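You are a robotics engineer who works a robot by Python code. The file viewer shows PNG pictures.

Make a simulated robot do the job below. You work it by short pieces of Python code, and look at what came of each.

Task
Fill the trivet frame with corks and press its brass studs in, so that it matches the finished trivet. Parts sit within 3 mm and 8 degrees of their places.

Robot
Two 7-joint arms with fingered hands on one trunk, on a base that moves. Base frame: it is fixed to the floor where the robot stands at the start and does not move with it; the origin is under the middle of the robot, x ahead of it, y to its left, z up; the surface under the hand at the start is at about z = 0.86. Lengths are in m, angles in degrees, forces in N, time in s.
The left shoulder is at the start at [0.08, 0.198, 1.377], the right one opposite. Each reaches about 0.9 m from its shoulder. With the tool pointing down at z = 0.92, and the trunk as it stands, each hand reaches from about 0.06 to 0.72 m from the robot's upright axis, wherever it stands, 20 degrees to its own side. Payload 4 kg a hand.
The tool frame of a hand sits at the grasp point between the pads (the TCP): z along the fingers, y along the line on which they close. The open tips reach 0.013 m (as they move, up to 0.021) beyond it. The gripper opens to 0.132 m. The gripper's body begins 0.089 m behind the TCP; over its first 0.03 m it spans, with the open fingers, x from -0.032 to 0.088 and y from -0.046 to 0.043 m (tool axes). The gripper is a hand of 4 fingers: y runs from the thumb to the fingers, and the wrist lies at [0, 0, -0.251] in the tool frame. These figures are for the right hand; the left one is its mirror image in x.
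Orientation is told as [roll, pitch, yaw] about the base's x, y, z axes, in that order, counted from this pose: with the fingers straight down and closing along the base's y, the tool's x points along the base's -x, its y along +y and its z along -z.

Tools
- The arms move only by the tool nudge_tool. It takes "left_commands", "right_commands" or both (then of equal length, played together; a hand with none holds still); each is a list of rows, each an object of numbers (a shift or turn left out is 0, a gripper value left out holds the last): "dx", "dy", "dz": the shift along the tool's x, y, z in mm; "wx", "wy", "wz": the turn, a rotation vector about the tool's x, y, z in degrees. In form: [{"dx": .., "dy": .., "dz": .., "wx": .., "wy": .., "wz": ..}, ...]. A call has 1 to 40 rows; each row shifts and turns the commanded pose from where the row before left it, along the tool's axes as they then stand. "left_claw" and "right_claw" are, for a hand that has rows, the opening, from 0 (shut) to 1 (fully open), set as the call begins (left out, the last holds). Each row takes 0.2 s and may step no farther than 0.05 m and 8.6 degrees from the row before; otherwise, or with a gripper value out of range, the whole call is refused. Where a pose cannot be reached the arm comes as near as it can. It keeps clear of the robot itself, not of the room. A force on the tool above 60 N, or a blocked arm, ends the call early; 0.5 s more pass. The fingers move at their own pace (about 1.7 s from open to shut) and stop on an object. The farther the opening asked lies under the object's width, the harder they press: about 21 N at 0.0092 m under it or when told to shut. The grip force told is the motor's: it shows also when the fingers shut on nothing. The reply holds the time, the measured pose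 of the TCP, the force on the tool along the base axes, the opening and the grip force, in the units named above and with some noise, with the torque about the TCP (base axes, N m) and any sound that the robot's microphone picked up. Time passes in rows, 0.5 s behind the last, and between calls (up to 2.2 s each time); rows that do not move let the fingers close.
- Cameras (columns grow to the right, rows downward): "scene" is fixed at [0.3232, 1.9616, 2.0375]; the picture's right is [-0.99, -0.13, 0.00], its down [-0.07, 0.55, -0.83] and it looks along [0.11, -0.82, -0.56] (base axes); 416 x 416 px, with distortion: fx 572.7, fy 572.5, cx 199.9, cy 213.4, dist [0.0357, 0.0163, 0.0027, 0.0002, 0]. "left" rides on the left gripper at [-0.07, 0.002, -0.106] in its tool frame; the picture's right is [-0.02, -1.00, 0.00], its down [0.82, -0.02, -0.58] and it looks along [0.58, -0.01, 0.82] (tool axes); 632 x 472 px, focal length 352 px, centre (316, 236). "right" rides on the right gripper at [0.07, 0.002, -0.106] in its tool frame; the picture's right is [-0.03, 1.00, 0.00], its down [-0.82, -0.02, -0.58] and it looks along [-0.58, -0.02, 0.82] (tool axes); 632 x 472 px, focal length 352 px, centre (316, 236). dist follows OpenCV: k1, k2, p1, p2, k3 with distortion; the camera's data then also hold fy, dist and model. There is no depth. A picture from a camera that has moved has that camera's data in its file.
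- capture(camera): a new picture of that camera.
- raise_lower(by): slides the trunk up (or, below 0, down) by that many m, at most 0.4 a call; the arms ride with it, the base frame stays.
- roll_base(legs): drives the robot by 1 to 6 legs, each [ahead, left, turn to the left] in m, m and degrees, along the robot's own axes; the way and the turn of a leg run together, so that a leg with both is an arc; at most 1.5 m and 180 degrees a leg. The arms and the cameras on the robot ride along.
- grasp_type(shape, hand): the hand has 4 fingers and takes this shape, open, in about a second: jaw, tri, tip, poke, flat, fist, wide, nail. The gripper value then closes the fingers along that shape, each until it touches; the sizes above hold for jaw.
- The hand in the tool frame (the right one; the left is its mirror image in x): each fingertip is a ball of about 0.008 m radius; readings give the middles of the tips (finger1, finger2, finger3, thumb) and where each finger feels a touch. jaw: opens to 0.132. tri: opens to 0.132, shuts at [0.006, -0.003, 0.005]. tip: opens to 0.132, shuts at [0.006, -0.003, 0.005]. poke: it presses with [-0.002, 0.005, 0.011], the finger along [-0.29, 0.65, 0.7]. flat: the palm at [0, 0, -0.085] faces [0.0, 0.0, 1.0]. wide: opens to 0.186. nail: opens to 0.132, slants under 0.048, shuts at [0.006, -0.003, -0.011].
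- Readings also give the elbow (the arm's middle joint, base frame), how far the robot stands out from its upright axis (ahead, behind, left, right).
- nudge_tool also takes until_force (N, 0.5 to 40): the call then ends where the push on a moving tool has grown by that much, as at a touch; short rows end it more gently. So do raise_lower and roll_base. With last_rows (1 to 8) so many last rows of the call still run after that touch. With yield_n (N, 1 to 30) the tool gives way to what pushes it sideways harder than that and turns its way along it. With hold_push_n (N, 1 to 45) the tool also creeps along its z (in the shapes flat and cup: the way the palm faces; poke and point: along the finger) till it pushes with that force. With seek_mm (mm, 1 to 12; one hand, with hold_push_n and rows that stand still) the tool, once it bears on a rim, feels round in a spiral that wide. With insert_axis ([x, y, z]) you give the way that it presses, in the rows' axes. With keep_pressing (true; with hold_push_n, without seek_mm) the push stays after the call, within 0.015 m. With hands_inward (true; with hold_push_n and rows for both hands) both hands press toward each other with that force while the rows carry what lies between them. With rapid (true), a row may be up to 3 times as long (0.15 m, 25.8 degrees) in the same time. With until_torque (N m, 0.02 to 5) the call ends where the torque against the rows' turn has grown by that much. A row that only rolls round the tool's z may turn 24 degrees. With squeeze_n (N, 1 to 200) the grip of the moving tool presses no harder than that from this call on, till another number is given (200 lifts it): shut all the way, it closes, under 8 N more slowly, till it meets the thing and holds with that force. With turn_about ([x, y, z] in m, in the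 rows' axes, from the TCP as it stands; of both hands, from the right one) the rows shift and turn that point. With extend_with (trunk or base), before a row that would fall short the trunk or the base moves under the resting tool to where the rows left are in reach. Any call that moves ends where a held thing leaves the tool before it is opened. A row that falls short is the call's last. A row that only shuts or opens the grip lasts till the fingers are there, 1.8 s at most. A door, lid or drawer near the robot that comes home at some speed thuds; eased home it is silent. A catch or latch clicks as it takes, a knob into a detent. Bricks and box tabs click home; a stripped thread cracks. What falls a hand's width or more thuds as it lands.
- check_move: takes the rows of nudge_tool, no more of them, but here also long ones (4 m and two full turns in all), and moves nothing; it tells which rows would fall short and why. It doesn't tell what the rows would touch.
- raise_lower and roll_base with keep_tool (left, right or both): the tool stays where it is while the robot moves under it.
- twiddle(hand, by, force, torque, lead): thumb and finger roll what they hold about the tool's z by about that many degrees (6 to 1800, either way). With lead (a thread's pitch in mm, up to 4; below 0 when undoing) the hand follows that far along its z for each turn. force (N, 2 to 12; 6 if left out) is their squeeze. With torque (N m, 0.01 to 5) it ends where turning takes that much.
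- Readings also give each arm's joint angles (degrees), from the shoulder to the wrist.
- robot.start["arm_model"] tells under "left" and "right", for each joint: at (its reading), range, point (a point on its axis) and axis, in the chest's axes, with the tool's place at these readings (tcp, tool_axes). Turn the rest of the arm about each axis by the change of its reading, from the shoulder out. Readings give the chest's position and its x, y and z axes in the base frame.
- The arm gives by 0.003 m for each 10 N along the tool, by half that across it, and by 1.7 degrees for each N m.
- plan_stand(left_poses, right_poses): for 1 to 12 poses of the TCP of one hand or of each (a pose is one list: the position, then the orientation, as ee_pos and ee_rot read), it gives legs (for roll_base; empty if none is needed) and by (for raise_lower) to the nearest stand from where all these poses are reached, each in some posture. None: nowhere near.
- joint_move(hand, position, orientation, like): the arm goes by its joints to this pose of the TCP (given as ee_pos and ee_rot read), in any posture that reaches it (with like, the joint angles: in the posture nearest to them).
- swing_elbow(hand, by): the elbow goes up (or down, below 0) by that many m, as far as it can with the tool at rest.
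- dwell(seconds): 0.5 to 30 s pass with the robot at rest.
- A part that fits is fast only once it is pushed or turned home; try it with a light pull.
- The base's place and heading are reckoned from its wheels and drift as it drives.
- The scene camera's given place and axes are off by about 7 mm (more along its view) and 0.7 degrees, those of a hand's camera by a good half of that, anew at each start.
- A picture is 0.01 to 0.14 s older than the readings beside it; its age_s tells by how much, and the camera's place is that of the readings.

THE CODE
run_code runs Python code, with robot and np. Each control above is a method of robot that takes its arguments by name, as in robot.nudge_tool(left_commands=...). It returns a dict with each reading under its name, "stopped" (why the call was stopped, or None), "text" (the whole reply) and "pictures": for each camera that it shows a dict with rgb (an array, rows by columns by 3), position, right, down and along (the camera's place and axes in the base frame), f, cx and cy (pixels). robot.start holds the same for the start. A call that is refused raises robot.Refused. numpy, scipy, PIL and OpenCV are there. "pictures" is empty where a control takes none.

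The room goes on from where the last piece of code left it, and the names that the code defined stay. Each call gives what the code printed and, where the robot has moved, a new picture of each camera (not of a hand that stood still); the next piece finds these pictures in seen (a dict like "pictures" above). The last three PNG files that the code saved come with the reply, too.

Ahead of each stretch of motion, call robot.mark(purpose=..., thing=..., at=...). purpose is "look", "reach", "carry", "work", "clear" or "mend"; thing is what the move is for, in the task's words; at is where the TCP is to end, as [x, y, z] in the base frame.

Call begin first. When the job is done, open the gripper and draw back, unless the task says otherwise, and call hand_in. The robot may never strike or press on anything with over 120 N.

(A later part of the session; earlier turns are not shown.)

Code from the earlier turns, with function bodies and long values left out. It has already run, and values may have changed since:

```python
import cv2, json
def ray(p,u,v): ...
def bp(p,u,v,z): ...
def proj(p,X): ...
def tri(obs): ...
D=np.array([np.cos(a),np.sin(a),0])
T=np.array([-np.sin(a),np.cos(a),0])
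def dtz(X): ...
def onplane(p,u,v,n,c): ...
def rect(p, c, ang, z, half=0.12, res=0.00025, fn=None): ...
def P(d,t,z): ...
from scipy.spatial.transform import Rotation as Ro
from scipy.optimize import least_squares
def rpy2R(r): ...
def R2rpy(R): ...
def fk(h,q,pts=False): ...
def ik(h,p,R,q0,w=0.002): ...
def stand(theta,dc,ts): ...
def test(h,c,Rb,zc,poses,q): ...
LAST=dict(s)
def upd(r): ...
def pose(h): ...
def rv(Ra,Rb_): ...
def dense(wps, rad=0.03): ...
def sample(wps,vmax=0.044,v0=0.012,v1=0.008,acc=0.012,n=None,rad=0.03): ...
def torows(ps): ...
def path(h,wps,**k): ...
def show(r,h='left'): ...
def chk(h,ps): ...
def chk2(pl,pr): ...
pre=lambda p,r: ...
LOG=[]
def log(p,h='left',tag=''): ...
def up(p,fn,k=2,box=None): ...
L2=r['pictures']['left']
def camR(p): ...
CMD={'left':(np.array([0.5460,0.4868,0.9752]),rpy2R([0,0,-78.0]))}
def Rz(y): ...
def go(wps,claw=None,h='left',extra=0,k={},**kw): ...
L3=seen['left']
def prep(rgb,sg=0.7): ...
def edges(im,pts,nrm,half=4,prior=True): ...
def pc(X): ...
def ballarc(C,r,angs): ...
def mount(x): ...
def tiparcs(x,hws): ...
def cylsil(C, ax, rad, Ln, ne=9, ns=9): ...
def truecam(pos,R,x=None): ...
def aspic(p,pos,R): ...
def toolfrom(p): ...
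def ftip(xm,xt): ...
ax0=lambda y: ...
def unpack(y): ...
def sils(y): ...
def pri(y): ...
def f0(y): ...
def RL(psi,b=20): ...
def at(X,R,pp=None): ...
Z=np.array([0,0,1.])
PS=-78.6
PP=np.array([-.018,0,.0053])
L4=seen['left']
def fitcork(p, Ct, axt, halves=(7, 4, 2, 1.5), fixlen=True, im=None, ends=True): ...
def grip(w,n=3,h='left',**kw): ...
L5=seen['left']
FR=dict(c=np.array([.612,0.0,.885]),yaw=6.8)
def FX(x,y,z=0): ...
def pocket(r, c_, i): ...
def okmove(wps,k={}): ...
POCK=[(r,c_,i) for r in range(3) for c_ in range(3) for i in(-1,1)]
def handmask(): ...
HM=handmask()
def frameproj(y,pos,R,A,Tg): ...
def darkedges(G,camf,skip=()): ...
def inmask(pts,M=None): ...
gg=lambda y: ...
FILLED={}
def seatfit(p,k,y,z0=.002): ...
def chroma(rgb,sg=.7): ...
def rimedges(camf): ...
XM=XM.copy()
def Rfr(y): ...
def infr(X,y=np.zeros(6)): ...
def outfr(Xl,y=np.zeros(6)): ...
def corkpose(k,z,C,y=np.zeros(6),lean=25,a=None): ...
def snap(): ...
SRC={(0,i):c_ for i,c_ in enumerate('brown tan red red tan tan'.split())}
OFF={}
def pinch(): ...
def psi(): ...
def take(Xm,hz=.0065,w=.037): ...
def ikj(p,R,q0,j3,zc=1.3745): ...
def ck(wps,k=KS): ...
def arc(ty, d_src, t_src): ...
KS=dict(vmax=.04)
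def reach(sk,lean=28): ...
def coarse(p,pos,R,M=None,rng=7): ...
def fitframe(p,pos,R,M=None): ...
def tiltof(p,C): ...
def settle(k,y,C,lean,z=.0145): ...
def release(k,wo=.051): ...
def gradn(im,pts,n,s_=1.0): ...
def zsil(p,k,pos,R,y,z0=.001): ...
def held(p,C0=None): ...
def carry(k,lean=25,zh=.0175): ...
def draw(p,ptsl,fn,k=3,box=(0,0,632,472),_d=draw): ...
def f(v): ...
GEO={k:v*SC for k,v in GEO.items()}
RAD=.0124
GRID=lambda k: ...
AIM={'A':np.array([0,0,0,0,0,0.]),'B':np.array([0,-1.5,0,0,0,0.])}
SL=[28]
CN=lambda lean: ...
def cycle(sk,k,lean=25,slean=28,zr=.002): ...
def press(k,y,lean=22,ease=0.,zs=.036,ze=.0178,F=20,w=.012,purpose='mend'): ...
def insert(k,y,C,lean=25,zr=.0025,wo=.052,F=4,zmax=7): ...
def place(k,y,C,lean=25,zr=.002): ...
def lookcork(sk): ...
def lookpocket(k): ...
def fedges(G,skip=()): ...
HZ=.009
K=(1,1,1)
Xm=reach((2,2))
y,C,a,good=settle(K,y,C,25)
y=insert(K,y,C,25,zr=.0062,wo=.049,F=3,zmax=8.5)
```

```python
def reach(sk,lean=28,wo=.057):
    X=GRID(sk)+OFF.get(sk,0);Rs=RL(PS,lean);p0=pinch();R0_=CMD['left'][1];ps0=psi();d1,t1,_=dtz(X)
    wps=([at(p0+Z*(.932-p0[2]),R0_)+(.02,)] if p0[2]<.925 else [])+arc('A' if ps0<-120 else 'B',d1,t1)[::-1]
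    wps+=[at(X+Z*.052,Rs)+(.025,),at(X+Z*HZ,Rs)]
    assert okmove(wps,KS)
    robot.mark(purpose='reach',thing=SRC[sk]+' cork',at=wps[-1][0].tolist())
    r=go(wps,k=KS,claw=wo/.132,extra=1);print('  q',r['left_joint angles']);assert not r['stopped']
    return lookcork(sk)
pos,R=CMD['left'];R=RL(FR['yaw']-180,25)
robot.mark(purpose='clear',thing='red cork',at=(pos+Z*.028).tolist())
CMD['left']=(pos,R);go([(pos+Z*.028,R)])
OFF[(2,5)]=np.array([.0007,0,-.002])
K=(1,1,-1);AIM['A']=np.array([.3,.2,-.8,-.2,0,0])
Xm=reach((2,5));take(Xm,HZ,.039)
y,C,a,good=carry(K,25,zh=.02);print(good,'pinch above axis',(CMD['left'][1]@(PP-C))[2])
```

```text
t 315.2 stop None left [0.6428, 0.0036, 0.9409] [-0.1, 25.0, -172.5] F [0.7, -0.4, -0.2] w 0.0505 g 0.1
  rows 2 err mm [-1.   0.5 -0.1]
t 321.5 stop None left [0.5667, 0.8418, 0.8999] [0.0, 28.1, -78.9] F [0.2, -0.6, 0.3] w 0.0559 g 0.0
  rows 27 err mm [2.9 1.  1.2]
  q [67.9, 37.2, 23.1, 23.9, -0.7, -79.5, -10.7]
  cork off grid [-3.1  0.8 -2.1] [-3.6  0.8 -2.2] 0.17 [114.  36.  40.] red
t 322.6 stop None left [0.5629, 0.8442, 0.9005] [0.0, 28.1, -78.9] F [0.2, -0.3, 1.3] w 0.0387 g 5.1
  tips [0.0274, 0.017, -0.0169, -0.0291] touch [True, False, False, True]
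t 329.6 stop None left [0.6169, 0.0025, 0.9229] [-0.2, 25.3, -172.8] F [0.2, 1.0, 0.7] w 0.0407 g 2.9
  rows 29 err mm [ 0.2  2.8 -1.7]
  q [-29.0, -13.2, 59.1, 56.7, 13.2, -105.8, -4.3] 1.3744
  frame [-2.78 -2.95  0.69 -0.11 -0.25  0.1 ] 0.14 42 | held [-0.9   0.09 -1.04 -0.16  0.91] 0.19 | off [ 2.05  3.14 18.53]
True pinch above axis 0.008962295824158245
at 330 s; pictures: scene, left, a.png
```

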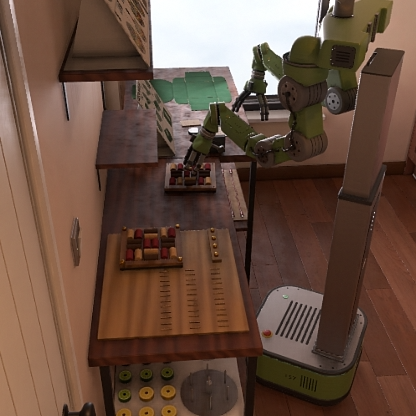

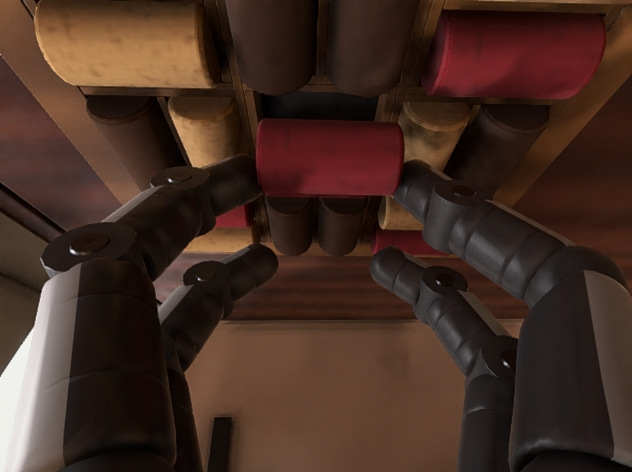

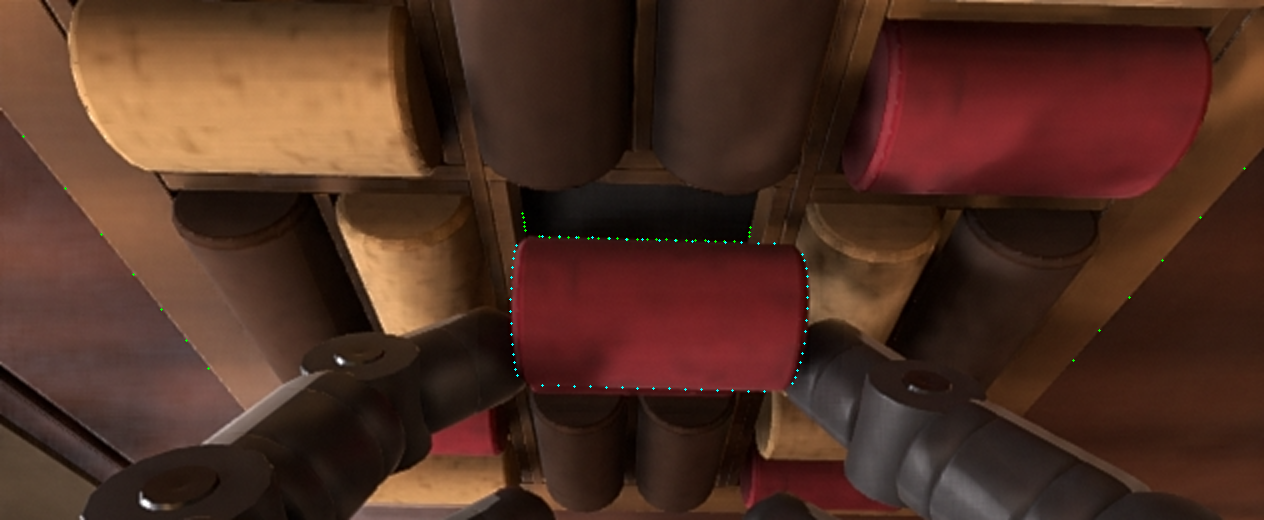

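```python
cv2.fillPoly(HM,[np.array([(252,113),(410,113),(410,130),(252,130)])],0)
def corklines(camf,both=False):
    A=[];Tg=[]
    for k in FILLED:
        px,py,ty=pocket(*k);ax=np.array([0,1.,0]) if ty=='A' else np.array([1.,0,0]);C=np.array([px,py,-.0004])
        q=camf-C;q-=(q@ax)*ax;dq=np.linalg.norm(q);e1=q/dq;e2=np.cross(ax,e1);a0=np.arccos(RAD/dq)
        for sg in(1,-1):
            o=RAD*(np.cos(a0)*e1+sg*np.sin(a0)*e2)
            if o[2]>.005:
                for t in np.linspace(-.016,.016,7):A.append(C+o+t*ax);Tg.append(ax)
    return np.array(A),np.array(Tg)
def _ff(p,pos,R,halves=(3,2.5,1.5),M=None,y0=None):
    im=prep(p['rgb'],.5);y=np.zeros(6) if y0 is None else np.array(y0,float);o,Rc=truecam(pos,R)
    M=HM if M is None else M;Mk=M.copy()
    for k in FILLED:
        px,py,ty=pocket(*k);an=np.linspace(0,2*np.pi,24);ax=ax0(FR['yaw']+(90 if ty=='A' else 0));sd=np.cross(ax,Z)
        Q=np.vstack([outfr([px,py,0],y)+sg*.0235*ax+.0136*(np.cos(an)[:,None]*sd+np.maximum(np.sin(an),0)[:,None]*Z) for sg in(1,-1)]);Qc=(Q-o)@Rc
        if Qc[:,2].min()>.01:cv2.fillConvexPoly(Mk,cv2.convexHull(np.round(np.clip(pc(Qc),-3000,3000)).astype(np.int32)),0)
    for h in halves:
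        A2_,T2=rimedges(infr(o,y));ok=np.ones(len(A2_),bool);A,Tg=A2_,T2
        if len(FILLED)<18:
            A,Tg,vis,ok=darkedges(GEO,infr(o,y),FILLED);A[vis,2]=-GEO['H']
            A=np.vstack([A,A2_]);Tg=np.vstack([Tg,T2]);ok=np.r_[ok,np.ones(len(A2_),bool)]
        ok&=inmask(frameproj(y,pos,R,A,Tg)[0],Mk);A=A[ok];Tg=Tg[ok];w=np.ones(len(A))
        A3_,T3=corklines(infr(o,y));ok=inmask(frameproj(y,pos,R,A3_,T3)[0],M);A=np.vstack([A,A3_[ok]]);Tg=np.vstack([Tg,T3[ok]]);w=np.r_[w,np.full(ok.sum(),.3)]
        pts,n=frameproj(y,pos,R,A,Tg);e,g_=edges(im,pts,n,h)
        r_=least_squares(lambda y:np.r_[((frameproj(y,pos,R,A,Tg)[0]-e)*n).sum(1)*np.minimum(g_/15,1)*w,y[:3]/3,y[3]/.4,y[4:6]/.25],y,loss='soft_l1',f_scale=.3);y=r_.x
    return y,frameproj(y,pos,R,A,Tg)[0],np.median(abs(r_.fun)),len(A)
def fitframe(p,pos,R,M=None,y0=None):
    if y0 is None:y0=coarse(p,pos,R,M)
    return _ff(p,pos,R,halves=(7,5,3,2.5,1.5),M=M,y0=y0)
p=snap()
for y0 in(None,[0,-3,0,0,0,0],[-2,-3,1,0,0,0],[1,-3,1,0,0,0]):print(np.round(fitframe(p,*CMD['left'],y0=y0)[0],2))
y,C,a,good=lookpocket(K)
```

```text
[-0.45 -2.64  0.67 -0.09 -0.24  0.04]
[-0.46 -2.64  0.68 -0.06 -0.24  0.03]
[-0.45 -2.63  0.67 -0.07 -0.24  0.03]
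[ 0.2  -2.7   0.53 -0.69 -0.15  0.04]
  frame [-0.47 -2.62  0.67 -0.08 -0.25  0.04] 0.22 56 | held [-0.9   0.14 -1.08 -0.17  0.99] 0.19 | off [-0.27  3.07 18.59]
at 330 s; pictures: a.png
```

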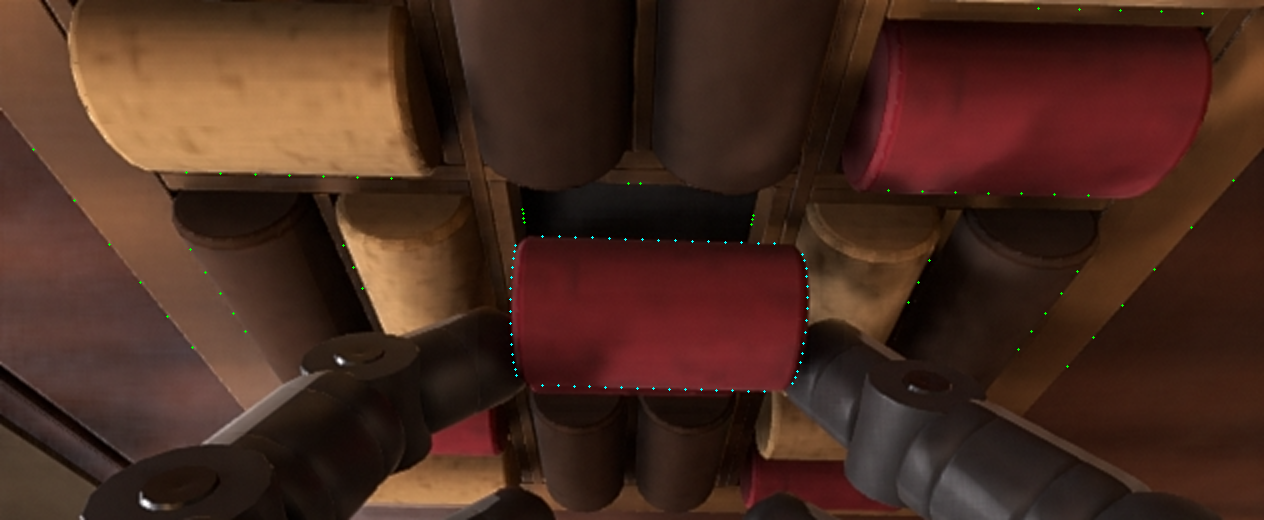

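```python
def fitframe(p,pos,R,M=None,y0=None):
    if y0 is None:y0=YP[0]
    out=_ff(p,pos,R,halves=(7,5,3,2.5,1.5),M=M,y0=y0);YP[0]=out[0];return out
YP=[y.copy()];ya=y.copy();ya[1]+=.6
y,C,a,good=settle(K,ya,C,25,z=.0148);print(good)
```

```text
t 330.7 stop None left [0.6152, -0.0016, 0.9205] [-0.2, 25.3, -172.8] F [0.2, 0.2, 0.4] w 0.0406 g 3.0
  rows 3 err mm [-2.1  1.1 -0.3]
  frame [ 0.6  -1.99  0.38  0.02 -0.33  0.03] 0.28 54 | held [-0.91 -0.18 -0.9   0.06  1.37] 0.25 | off [-0.94  0.43 14.97]
True
at 331 s; pictures: scene, left, a.png
```

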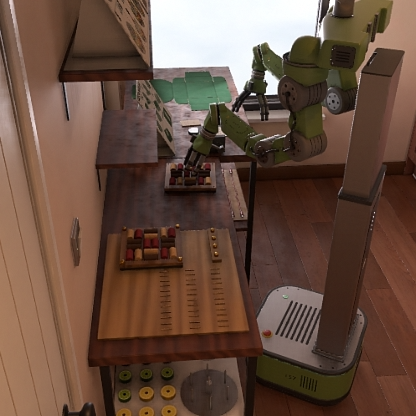

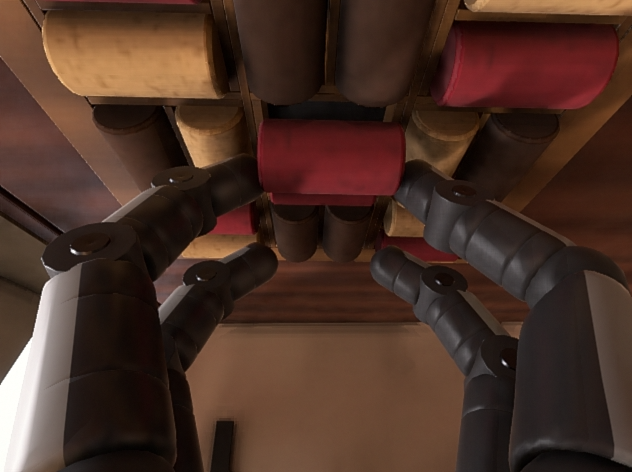

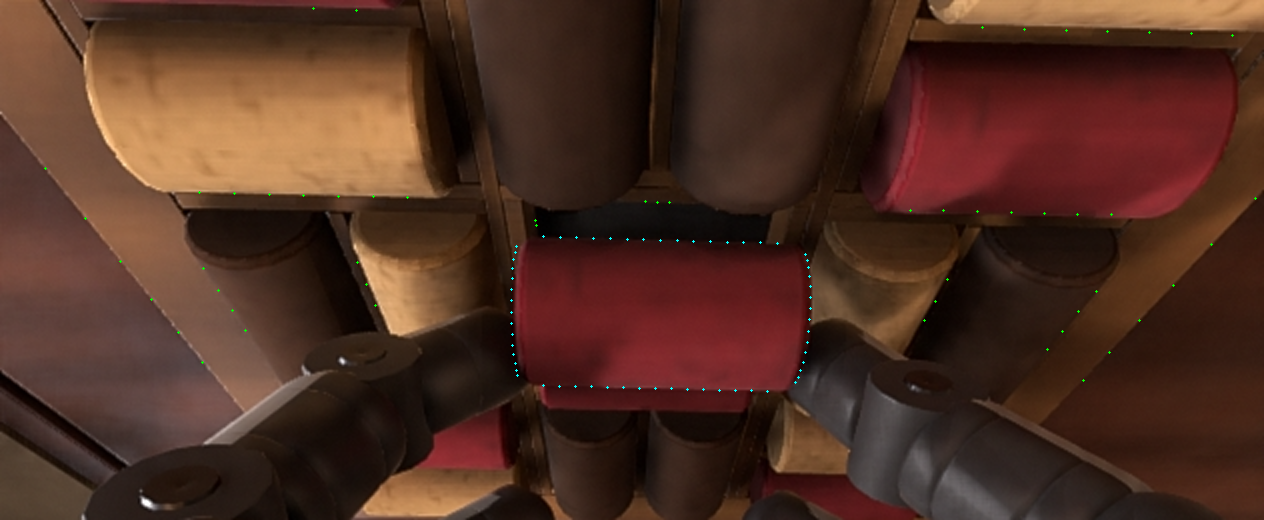

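```python
y=insert(K,y,C,25,zr=.0068,wo=.049,F=3,zmax=8.5)
```

```text
t 331.8 stop None left [0.6179, -0.0019, 0.9128] [-0.2, 25.3, -172.8] F [-0.7, 0.1, 0.5] w 0.0401 g 4.4
  rows 3 err mm [-0.4  1.2  0.2]
  frame [ 0.36 -1.97 -0.25] hand off [0.2 0.  7.4] cork z 7.54 tilt 0.5
t 333.5 stop None left [0.617, -0.0028, 0.9132] [0.0, 25.2, -172.7] F [0.0, -0.3, 4.1] w 0.0467 g 0.1
  tips [[-0.0185, 0.0314, 0.0047], [0.0186, 0.0276, 0.0044], [0.0179, -0.0273, 0.0036], [-0.0185, -0.0318, 0.0046]]
  SEATED z 0.28 tilt -0.0
at 333 s; pictures: scene, left
```

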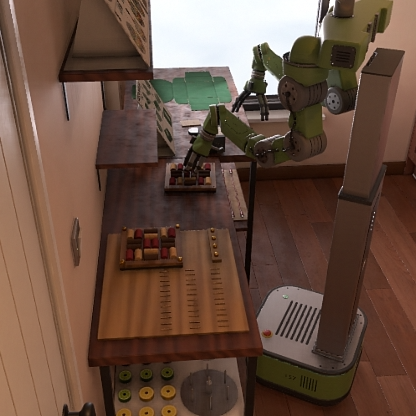

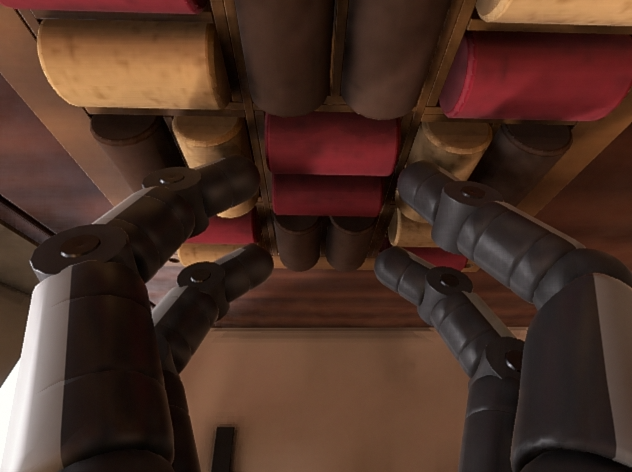

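```python
A2=aspic(L2,np.array([.5452,.4872,.9762]),Rz(-78));A3=aspic(L3,np.array([.5337,.5817,.936]),Rz(-78.95))
print(dtz(tri([(A2,250+812/4,792/4),(A3,577,17)])[0]),tri([(A2,250+812/4,792/4),(A3,577,17)])[1])
for z_ in(.895,.9,.905):print(z_,[dtz(bp(A2,250+u/4,v/4,z_))[:2] for u,v in[(1026,110),(905,502),(812,792)]])
up(L3,'a.png',6,(480,0,632,90));up(L4,'b.png',8,(180,10,290,115))
CH=np.array([.0895,.1235,1.3785]);RC=Ro.from_euler('z',-17.7,degrees=True).as_matrix()
q0=np.array([35,-35,60,85,30,-135,40.])
for t_ in(.275,.40):
  for z_ in(.895,.925):
    for ln in(12,20):print(t_,z_,ln,[ikj(*at(P(.555,t_,z_),RL(PS,ln)),q0,j3)[0][[0,1,5]] for j3 in(45,55,65)])
```

```text
[0.5566 0.3905 0.8896] [array([0., 0.]), array([-0.1, -0. ])]
0.895 [array([0.5564, 0.3004]), array([0.5575, 0.3445]), array([0.559 , 0.3875])]
0.9 [array([0.5588, 0.3001]), array([0.5598, 0.343 ]), array([0.5613, 0.3848])]
0.905 [array([0.5611, 0.2997]), array([0.5621, 0.3414]), array([0.5636, 0.3821])]
0.275 0.895 12 [array([  32.,  -34., -141.]), array([  32.,  -40., -135.]), array([  32.,  -46., -130.])]
0.275 0.895 20 [array([  24.,  -34., -141.]), array([  24.,  -40., -136.]), array([  24.,  -46., -130.])]
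0.275 0.925 12 [array([  32.,  -32., -154.]), array([  32.,  -38., -147.]), array([  32.,  -44., -140.])]
0.275 0.925 20 [array([  24.,  -32., -153.]), array([  24.,  -38., -147.]), array([  24.,  -45., -140.])]
0.4 0.895 12 [array([  56.,  -28., -132.]), array([  56.,  -33., -128.]), array([  56.,  -39., -122.])]
0.4 0.895 20 [array([  50.,  -31., -126.]), array([  50.,  -37., -122.]), array([  50.,  -42., -117.])]
0.4 0.925 12 [array([  56.,  -26., -143.]), array([  56.,  -32., -137.]), array([  56.,  -38., -131.])]
0.4 0.925 20 [array([  50.,  -29., -136.]), array([  50.,  -35., -131.]), array([  50.,  -41., -125.])]
at 333 s; pictures: a.png, b.png
```

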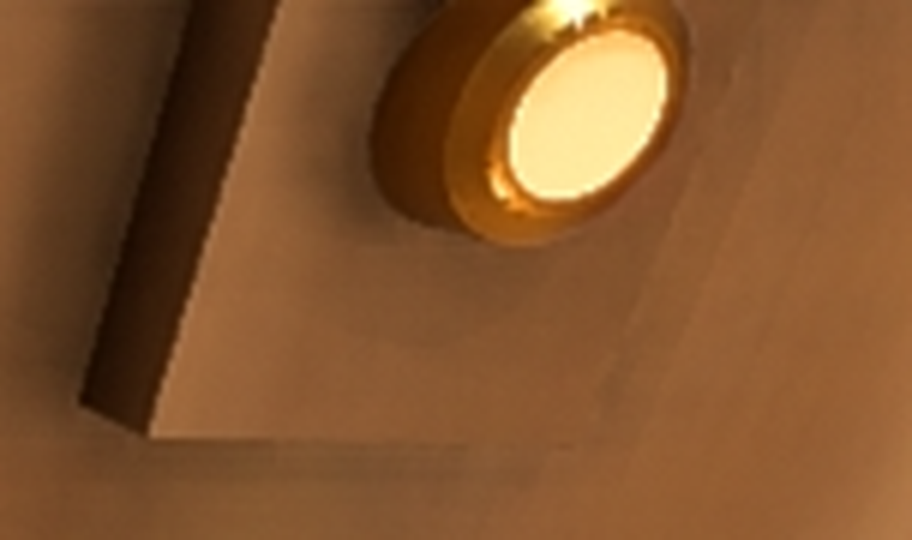

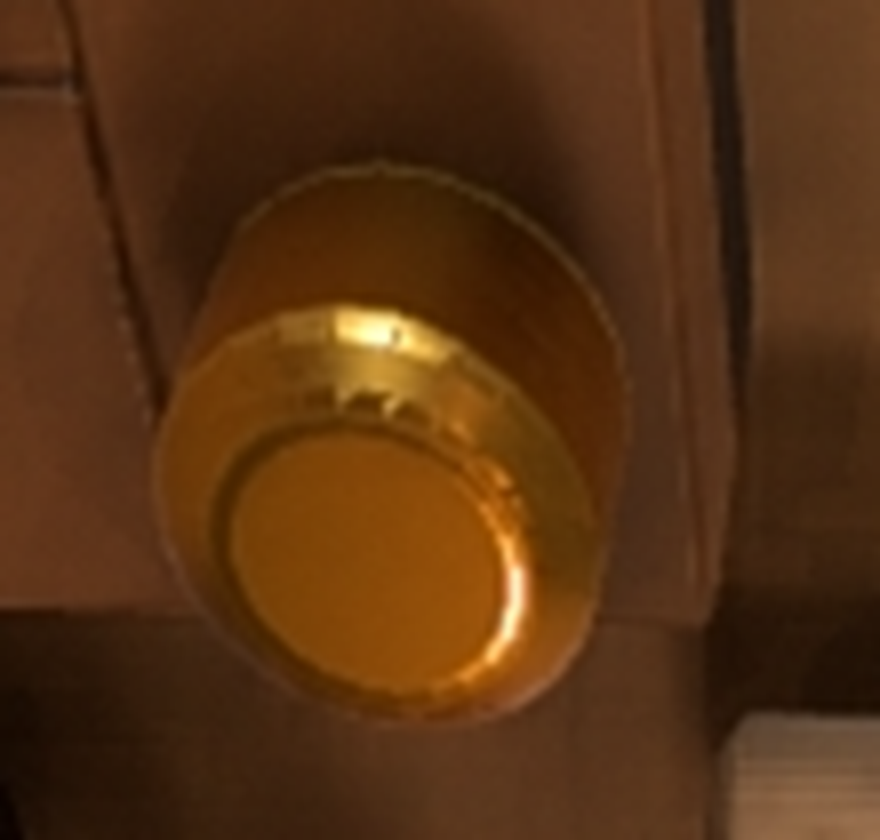

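```python
pos,R=CMD['left'];R=RL(FR['yaw']-180,25)
robot.mark(purpose='clear',thing='red cork',at=(pos+Z*.028).tolist())
CMD['left']=(pos,R);go([(pos+Z*.028,R)])
wps=arc('A',.7,.3)[::-1]+[at(P(.655,.40,.945),RL(PS,24))]
assert okmove(wps,KS)
dv=-D*.059-T*.075
robot.mark(purpose='reach',thing='brass stud',at=(wps[-1][0]+dv).tolist())
r=go(wps,k=KS,claw=.028/.132);assert not r['stopped']
b0=np.array(r['robot x, y, heading']);al=RC.T@dv
r=upd(robot.roll_base(legs=[[float(al[0]),float(al[1]),0]]));show(r);print(b0,r['robot x, y, heading'],r['left_joint angles'],r['chest position'])
b1=np.array(r['robot x, y, heading']);Rd=Ro.from_euler('z',b1[2]-b0[2],degrees=True).as_matrix()
CMD['left']=(np.r_[b1[:2],0]+Rd@(CMD['left'][0]-np.r_[b0[:2],0]),Rd@CMD['left'][1]);print(pose('left')[0]-CMD['left'][0])
```

```text
t 334.4 stop None left [0.617, -0.0027, 0.9398] [-0.2, 25.2, -172.8] F [-0.7, -0.8, 0.0] w 0.05 g 0.0
  rows 2 err mm [-1.3  0.4 -0.8]
t 339.1 stop None left [0.5539, 0.5473, 0.9592] [-0.2, 24.0, -79.1] F [0.4, -0.4, -0.8] w 0.0294 g 0.0
  rows 18 err mm [2.9 2.  2. ]
t 340.9 stop None left [0.5112, 0.4588, 0.9594] [-0.1, 24.1, -79.1] F [0.3, -0.3, 0.9] w 0.0294 g 0.0
[  0.0882   0.123  -17.7   ] [0.0488, 0.0385, -18.0] [42.2, -24.6, 71.5, 60.3, 20.1, -125.0, 24.4] [0.049, 0.0359, 1.3747]
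[-0.0026  0.0004  0.0022]
at 341 s; pictures: scene, right, left
```

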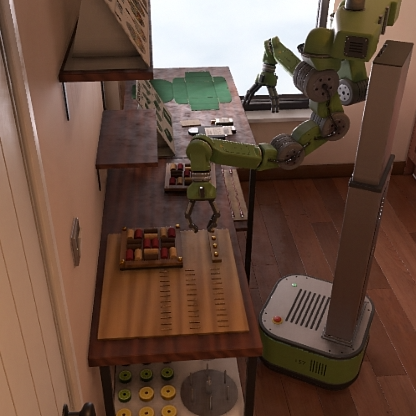

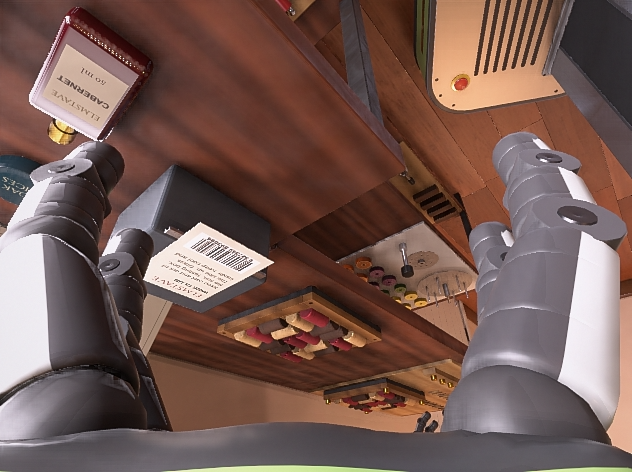

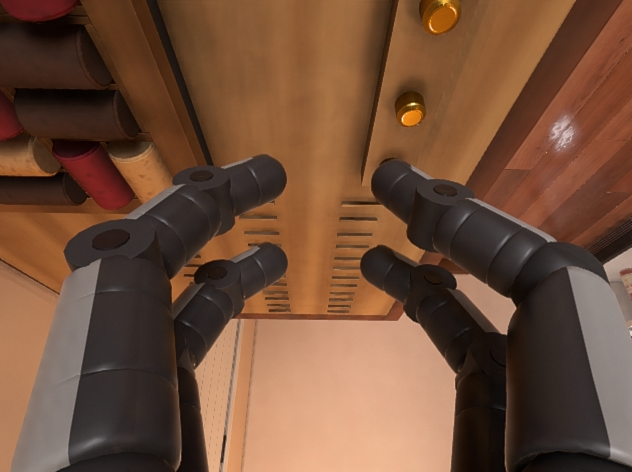

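```python
CH=np.r_[b1[:2],1.3785];RC=Ro.from_euler('z',b1[2],degrees=True).as_matrix()
SP0=seen['left'];SP0pose=(pose('left')[0],CMD['left'][1])
Ap=aspic(SP0,*SP0pose)
s2=bp(Ap,412.5,117,.892);s1=bp(Ap,442,20,.892);print(dtz(s1),dtz(s2))
s3=s2+(s2-s1)/np.linalg.norm(s2-s1)*.0455
Rs=RL(PS,25)
wps=[at(s3+Z*.04,Rs)+(.02,),at(s3+Z*.019,Rs)]
assert okmove(wps,KS)
robot.mark(purpose='reach',thing='brass stud',at=at(s3-Z*.004,Rs)[0].tolist())
r=go(wps,k=KS,extra=2);print(r['left_joint angles'])
SP1=snap();SP1pose=CMD['left'];up(SP1,'a.png',5,(220,0,440,200))
```

```text
[0.5571 0.3004 0.892 ] [0.5573 0.3437 0.892 ]
t 342.4 stop None left [0.457, 0.518, 0.9259] [-0.4, 25.0, -78.9] F [0.3, -0.6, -0.4] w 0.0294 g 0.1
  rows 7 err mm [-1.2  4.4  2.5]
[53.3, -27.7, 66.2, 65.4, 14.7, -113.6, 9.5]
at 342 s; pictures: scene, left, a.png
```

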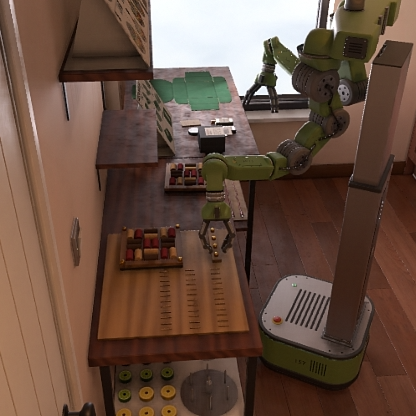

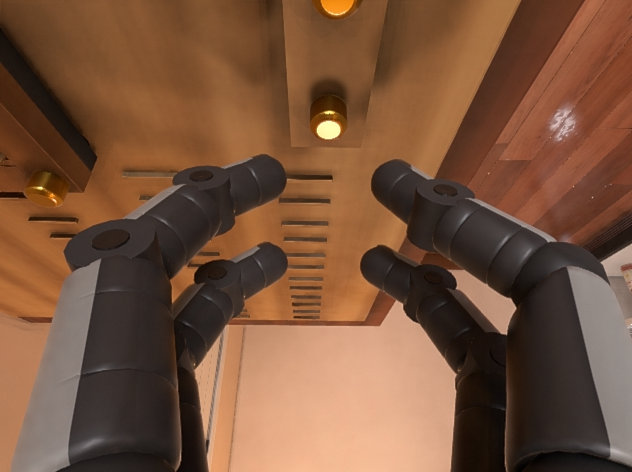

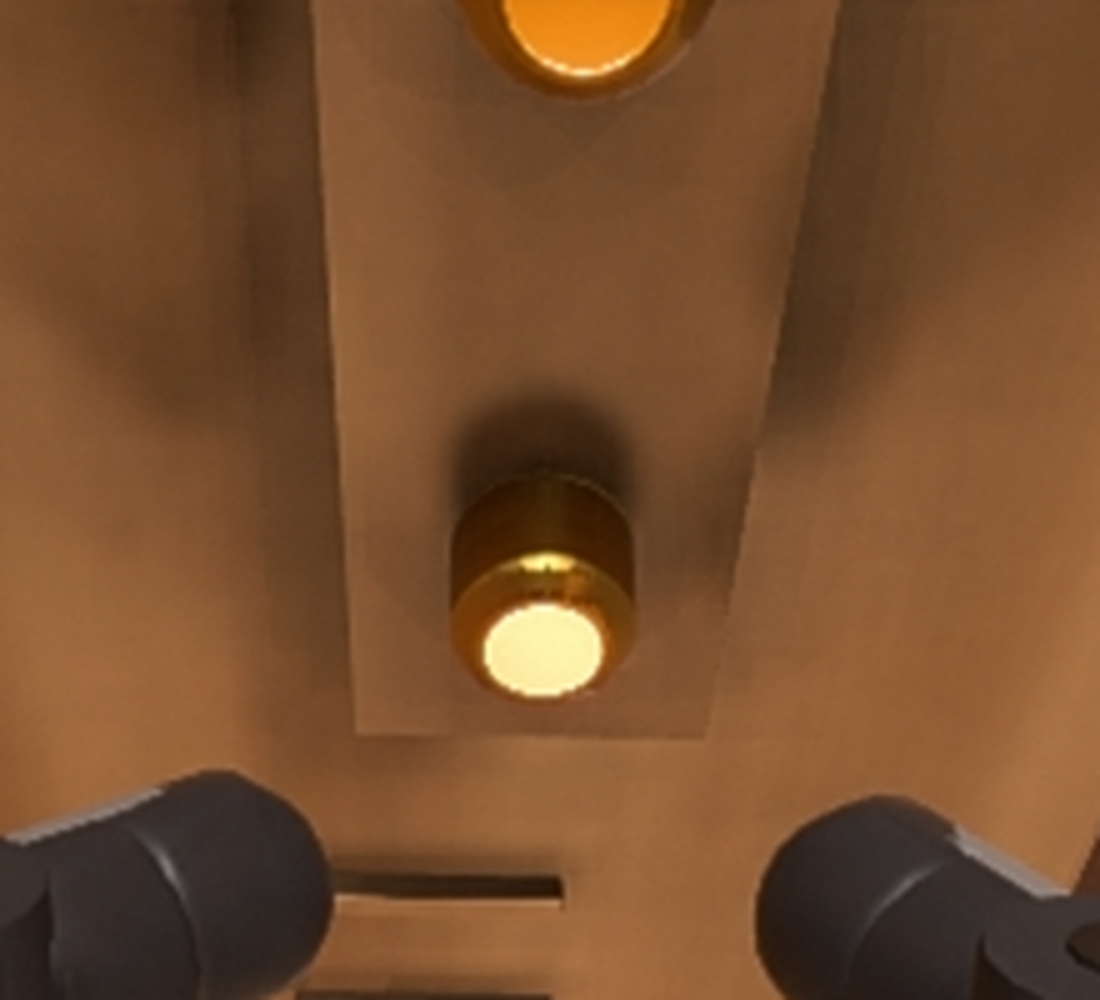

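```python
def lp(tag):return [l for l in LOG if l['tag']==tag][0]
A4=aspic(L4,np.array([.5331,.6009,.9140]),RL(-78.5));A5=aspic(L5,np.array([.5308,.5986,.8963]),RL(-78.5))
Xs,e=tri([(A2,258.2-.4,245.8-.4),(A4,226.5-.4,79.5-.4),(A5,208-.4,127-.4)]);print('model stud top',dtz(Xs),e)
for nm,(ua,va),(ub,vb),zz in[('flat',(228,530),(512,590),0),('head',(158,460),(603,570),-.0025)]:
    a_=bp(A4,180+ua/8,10+va/8,Xs[2]+zz);b_=bp(A4,180+ub/8,10+vb/8,Xs[2]+zz);print(nm,np.linalg.norm(a_-b_))
CMD['left']=(CMD['left'][0]+np.array([-.001,.0023,.0023]),CMD['left'][1]);SP1pose=CMD['left']
A1=aspic(SP1,*SP1pose)
Xc_,e=tri([(Ap,363,183.5),(A1,291,146.6)]);print('holder corner',dtz(Xc_),e)
for z_ in(.886,.890,.894):
    print(z_,dtz(bp(A1,220+543/5-.4,648/5-.4,z_)),'flat',np.linalg.norm(bp(A1,220+484/5,648/5,z_)-bp(A1,220+603/5,650/5,z_)),'head',np.linalg.norm(bp(A1,220+451/5,610/5,z_-.0025)-bp(A1,220+636/5,614/5,z_-.0025)),'s2',dtz(bp(Ap,412.5,117,z_)))
print('holder',[dtz(bp(A1,220+u/5,v/5,.878)) for u,v in[(356,735),(707,739),(313,0),(838,0)]])
up(SP0,'a.png',6,(340,0,500,200))
```

```text
model stud top [0.6771 0.4236 0.8979] [array([-0.8,  0.8]), array([ 2.2, -1.4]), array([-0.6, -0.8])]
flat 0.009290168286482365
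head 0.014797638911608724
holder corner [0.5719 0.4115 0.8773] [array([-0.6,  1.4]), array([ 0.8, -2.1])]
0.886 [0.5568 0.3943 0.886 ] flat 0.009089832187379951 head 0.014141567601066756 s2 [0.5554 0.3488 0.886 ]
0.89 [0.5569 0.3905 0.89  ] flat 0.00873326319737856 head 0.01360010797292051 s2 [0.5567 0.3454 0.89  ]
0.894 [0.5571 0.3867 0.894 ] flat 0.008376694207377078 head 0.013058648344774274 s2 [0.558 0.342 0.894]
holder [array([0.5722, 0.4124, 0.878 ]), array([0.5416, 0.4122, 0.878 ]), array([0.5715, 0.3528, 0.878 ]), array([0.5411, 0.3524, 0.878 ])]
at 342 s; pictures: a.png
```

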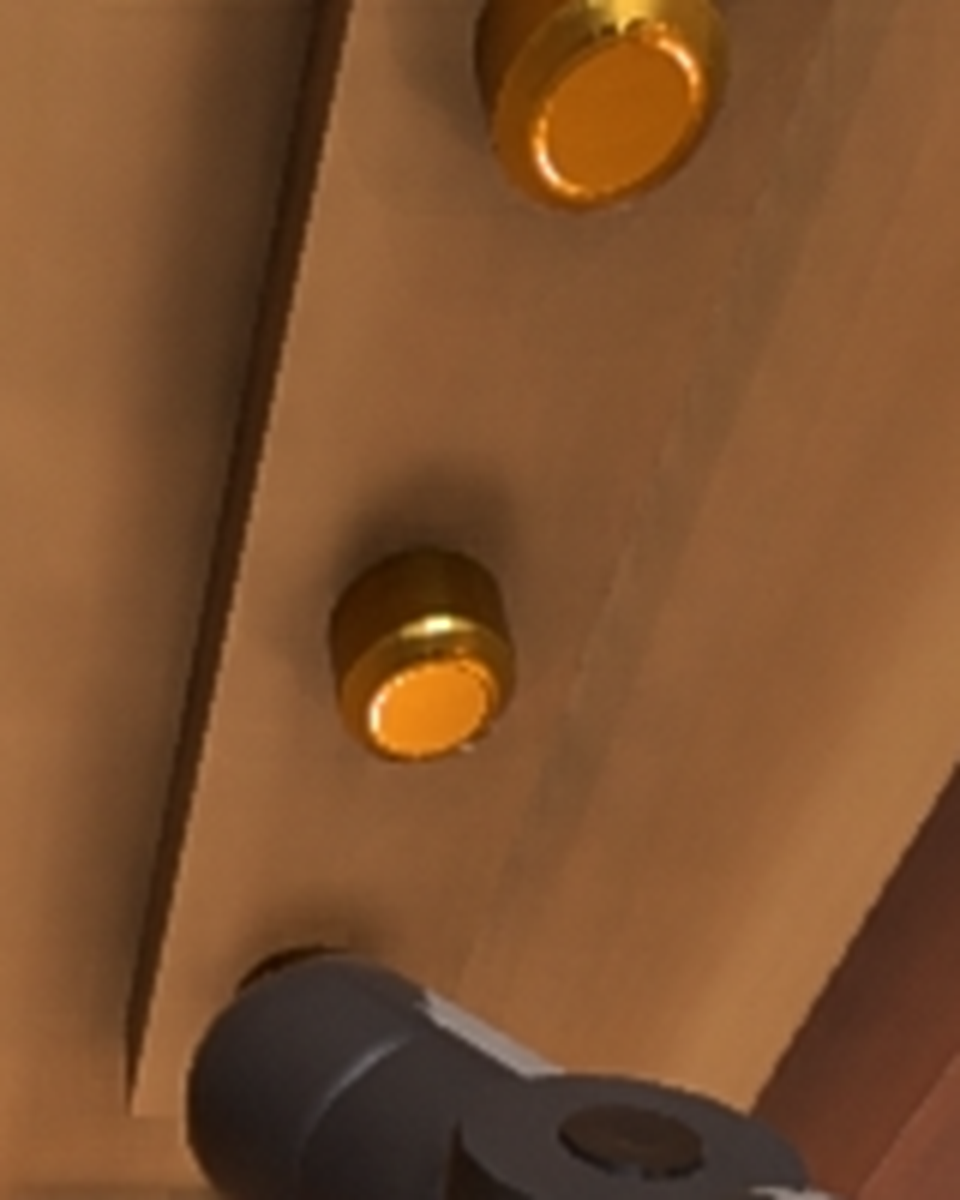

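```python
o,Rc=truecam(*SP1pose)
X=bp(A1,220+543/5-.4,648/5-.4,.888);tdir=(o-X)*[1,1,0];tdir/=np.linalg.norm(tdir)
for nm,v in[('bottom',472/5-.4),('cyl top',556/5-.4)]:
    print(nm,onplane(A1,328.6,v,tdir,(X+.007*tdir)@tdir)[2]-X[2])
tg=at(X-Z*.0045,Rs)
r=go([at(X+Z*.006,Rs)+(.004,),tg],k=dict(vmax=.004),until_force=2.5);print(r.get('left_touch'),pinch())
SP2=snap();up(SP2,'a.png',6,(240,100,420,230))
```

```text
bottom -0.010820714082692473
cyl top -0.001782446882255928
t 344.5 stop None left [0.4555, 0.5173, 0.8952] [-0.3, 25.0, -78.9] F [0.4, -0.6, 0.9] w 0.0295 g 0.1
  rows 8 err mm [-1.3  0.7 -0.7]
[[-0.019, 0.0159, 0.0076], None, None, None] [0.4596 0.5028 0.8835]
at 345 s; pictures: scene, left, a.png
```

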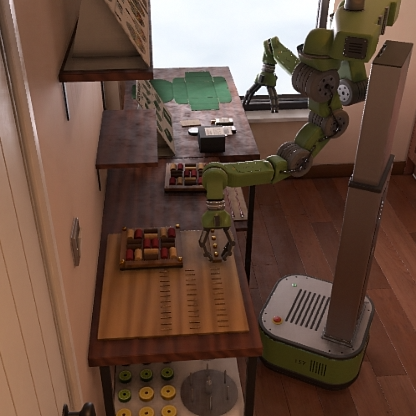

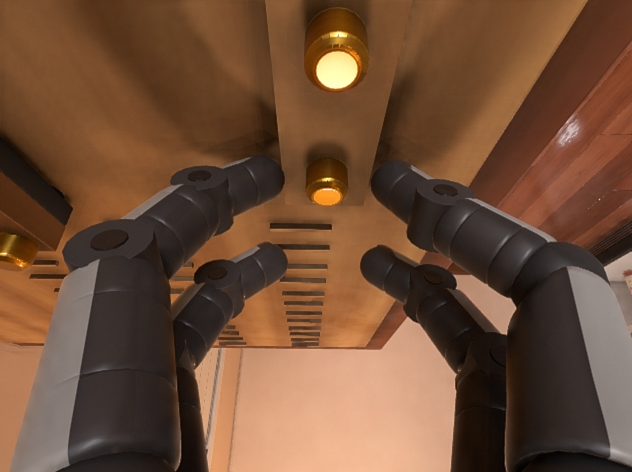

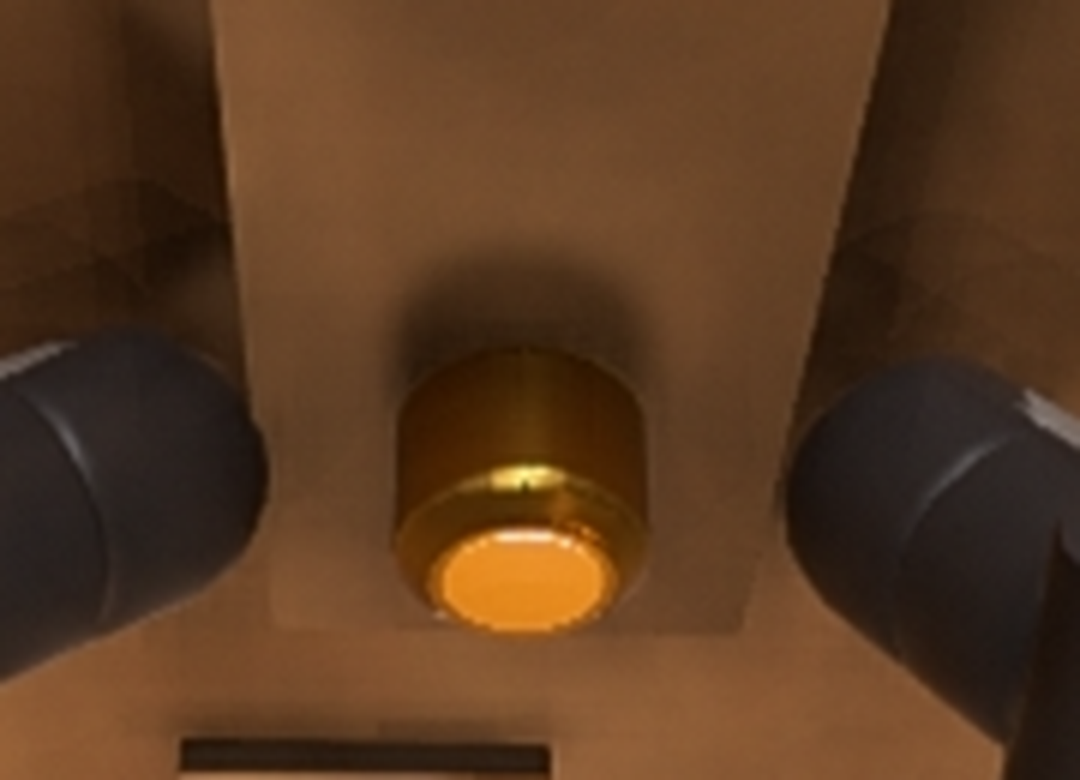

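```python
SP2pose=CMD['left'];A2s=aspic(SP2,*SP2pose)
for nm,a_,b_ in[('top',(328.2,129.2),(327.1,196.3)),('corner',(291,146.6),(240+274/6-.4,100+628/6-.4)),('corner2',(361,147.4),(240+742/6-.4,100+633/6-.4))]:
    Xq,e=tri([(A1,*a_),(A2s,*b_)]);print(nm,dtz(Xq),e)
print('pinch',dtz(pinch()))
def headfit(p,Ct,up_,rad=.007,H=.011,fixrad=True,halves=(5,3,2,1.5),free_tilt=False,ret=False):
    # outline of the head (body to 9 mm, chamfer to the top) in tool coords; Ct = centre of the top
    pm,Rm=mount(XM);im=prep(p['rgb'],.6);e1=np.cross([0,1,0],up_);e1/=np.linalg.norm(e1);e2=np.cross(up_,e1);an=np.linspace(0,2*np.pi,180,endpoint=False)
    dirs=np.stack([np.cos(np.linspace(0,2*np.pi,48,endpoint=False)),np.sin(np.linspace(0,2*np.pi,48,endpoint=False))],1)
    def sil(v):
        C=Ct+v[:3]/1000;u=up_+np.radians(v[3])*e1+np.radians(v[4])*e2;u/=np.linalg.norm(u);a1=np.cross(e2,u);a1/=np.linalg.norm(a1);a2=np.cross(u,a1);ci=np.cos(an)[:,None]*a1+np.sin(an)[:,None]*a2
        Q=np.vstack([C-H*u+rad*ci,C-.002*u+rad*ci,C+(rad-.002)*ci]);q=pc((Q-pm)@Rm);S_=q@dirs.T
        return q[S_.argmax(0)],C,u
    v=np.zeros(5)
    for h in halves:
        pts,_,_=sil(v);e,g_=edges(im,pts,dirs,h)
        r_=least_squares(lambda v:np.r_[((sil(v)[0]-e)*dirs).sum(1)*np.minimum(g_/15,1),v[:3]/4,v[3:]/(8 if free_tilt else .3)],v,loss='soft_l1',f_scale=.4,diff_step=None,x_scale=1);v=r_.x
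    pts,C,u=sil(v);return C,u,pts,np.median(abs(r_.fun))
for p_,(pos,R) in[(SP1,SP1pose),(SP2,SP2pose)]:
    C,u,pts,e=headfit(p_,R.T@(X+Z*.002-tdir*-.002-pos),R.T@Z);print(dtz(pos+R@C),e)
draw(SP2,[pts],'a.png',8,(280,140,380,220))
```

```text
top [0.5572 0.3874 0.8933] [array([-0.3, -0. ]), array([0.3, 0. ])]
corner [0.572  0.407  0.8829] [array([-0.4, -0.1]), array([0.5, 0.1])]
corner2 [0.5428 0.4074 0.8824] [array([-0.5,  0. ]), array([ 0.6, -0. ])]
pinch [0.5569 0.3924 0.8835]
[0.5568 0.3954 0.8848] 0.339092212782358
[0.5573 0.3951 0.8877] 0.24100092937072143
at 345 s; pictures: a.png
```

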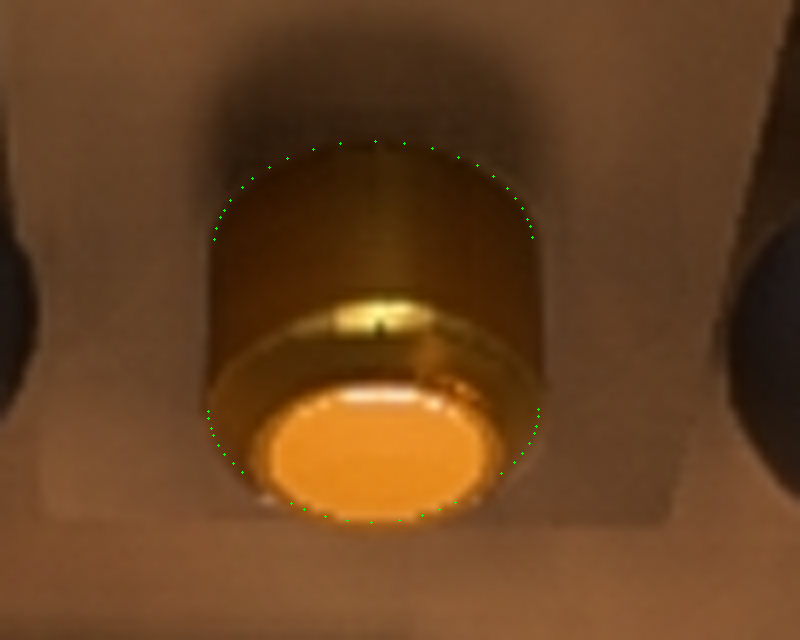

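```python
ST3=bp(A2s,327.1,196.3,.8914);print(dtz(ST3))
tg=at(ST3-Z*.0028,Rs)
r=go([tg])
r=grip(.005,2);print(r.get('left_touch'),r.get('left_mean force'))
SP3=snap();up(SP3,'a.png',6,(240,100,420,230))
```

```text
[0.5572 0.39   0.8914]
t 345.2 stop None left [0.4561, 0.5152, 0.8999] [-0.3, 25.0, -78.9] F [-0.6, 0.7, 0.4] w 0.0293 g 0.1
  rows 1 err mm [-1.5  0.8 -1.1]
t 346.3 stop None left [0.4572, 0.5165, 0.9] [0.0, 24.9, -78.9] F [1.7, -0.2, 2.1] w 0.0124 g 10.5
  tips [[-0.0179, 0.015, 0.0052], [0.0181, 0.0054, 0.0018], [0.0177, -0.0057, 0.0014], [-0.0181, -0.014, 0.0055]]
[[-0.0209, 0.0151, 0.0145], None, None, [-0.0196, -0.0153, 0.0134]] [0.65, 0.44, 1.42]
at 346 s; pictures: scene, left, a.png
```

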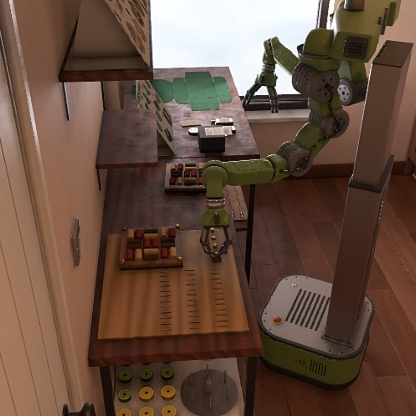

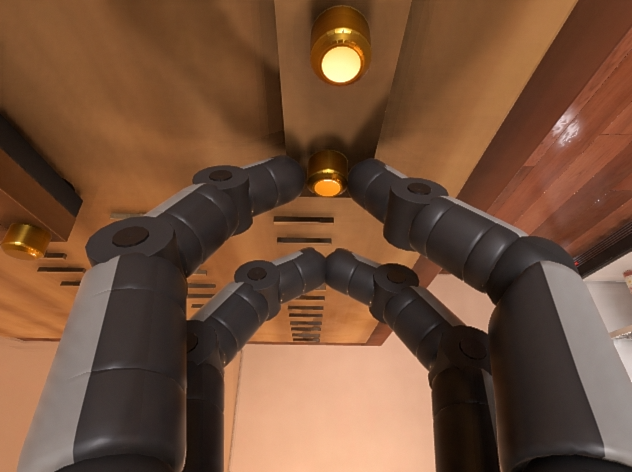

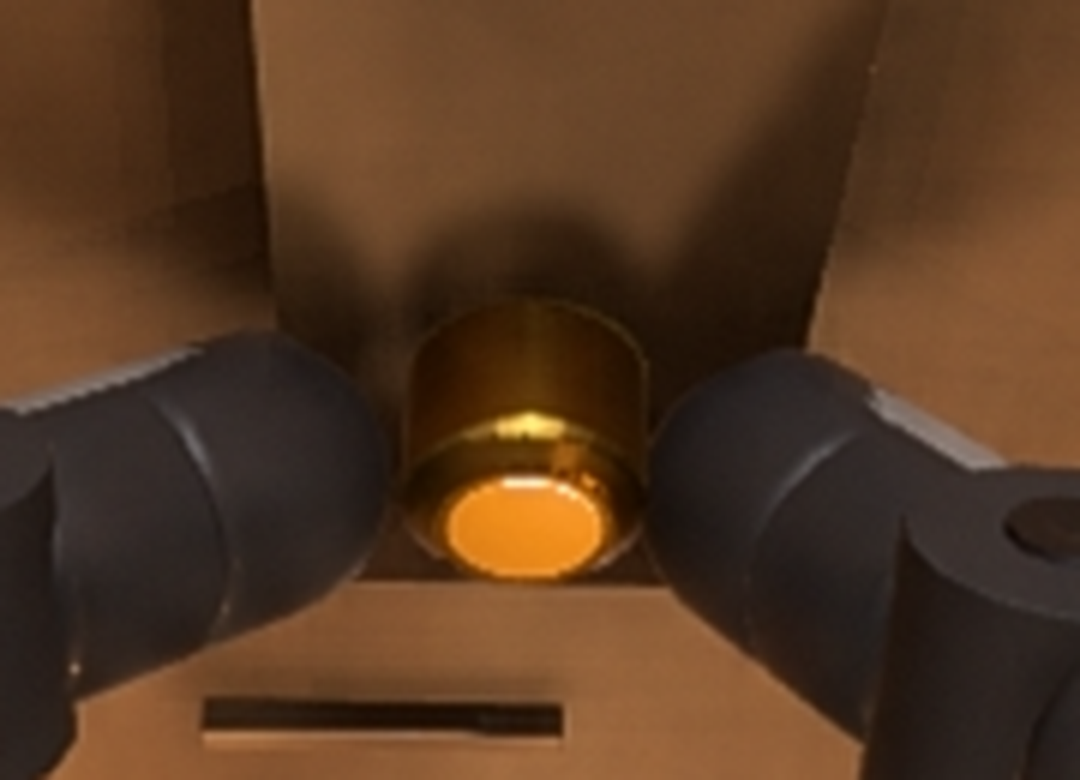

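```python
pos,R=CMD['left']
r=go([(pos+Z*.0009,R)],claw=0.0,extra=2);print(r['left_fingertips'],r.get('left_touch'),r.get('left_mean force'))
SP3=snap();up(SP3,'a.png',6,(240,100,420,230))
```

```text
t 347.4 stop None left [0.4571, 0.5164, 0.9] [0.2, 25.0, -78.7] F [2.2, 1.4, 0.8] w 0.0123 g 19.4
  rows 3 err mm [-0.5  2.  -1.9]
[[-0.0179, 0.015, 0.0052], [0.0177, 0.0049, 0.0016], [0.0177, -0.0051, 0.0009], [-0.0181, -0.014, 0.0055]] [[-0.0214, 0.0152, 0.0141], None, None, [-0.0192, -0.0151, 0.0124]] [2.32, 1.11, 1.52]
at 347 s; pictures: scene, a.png
```

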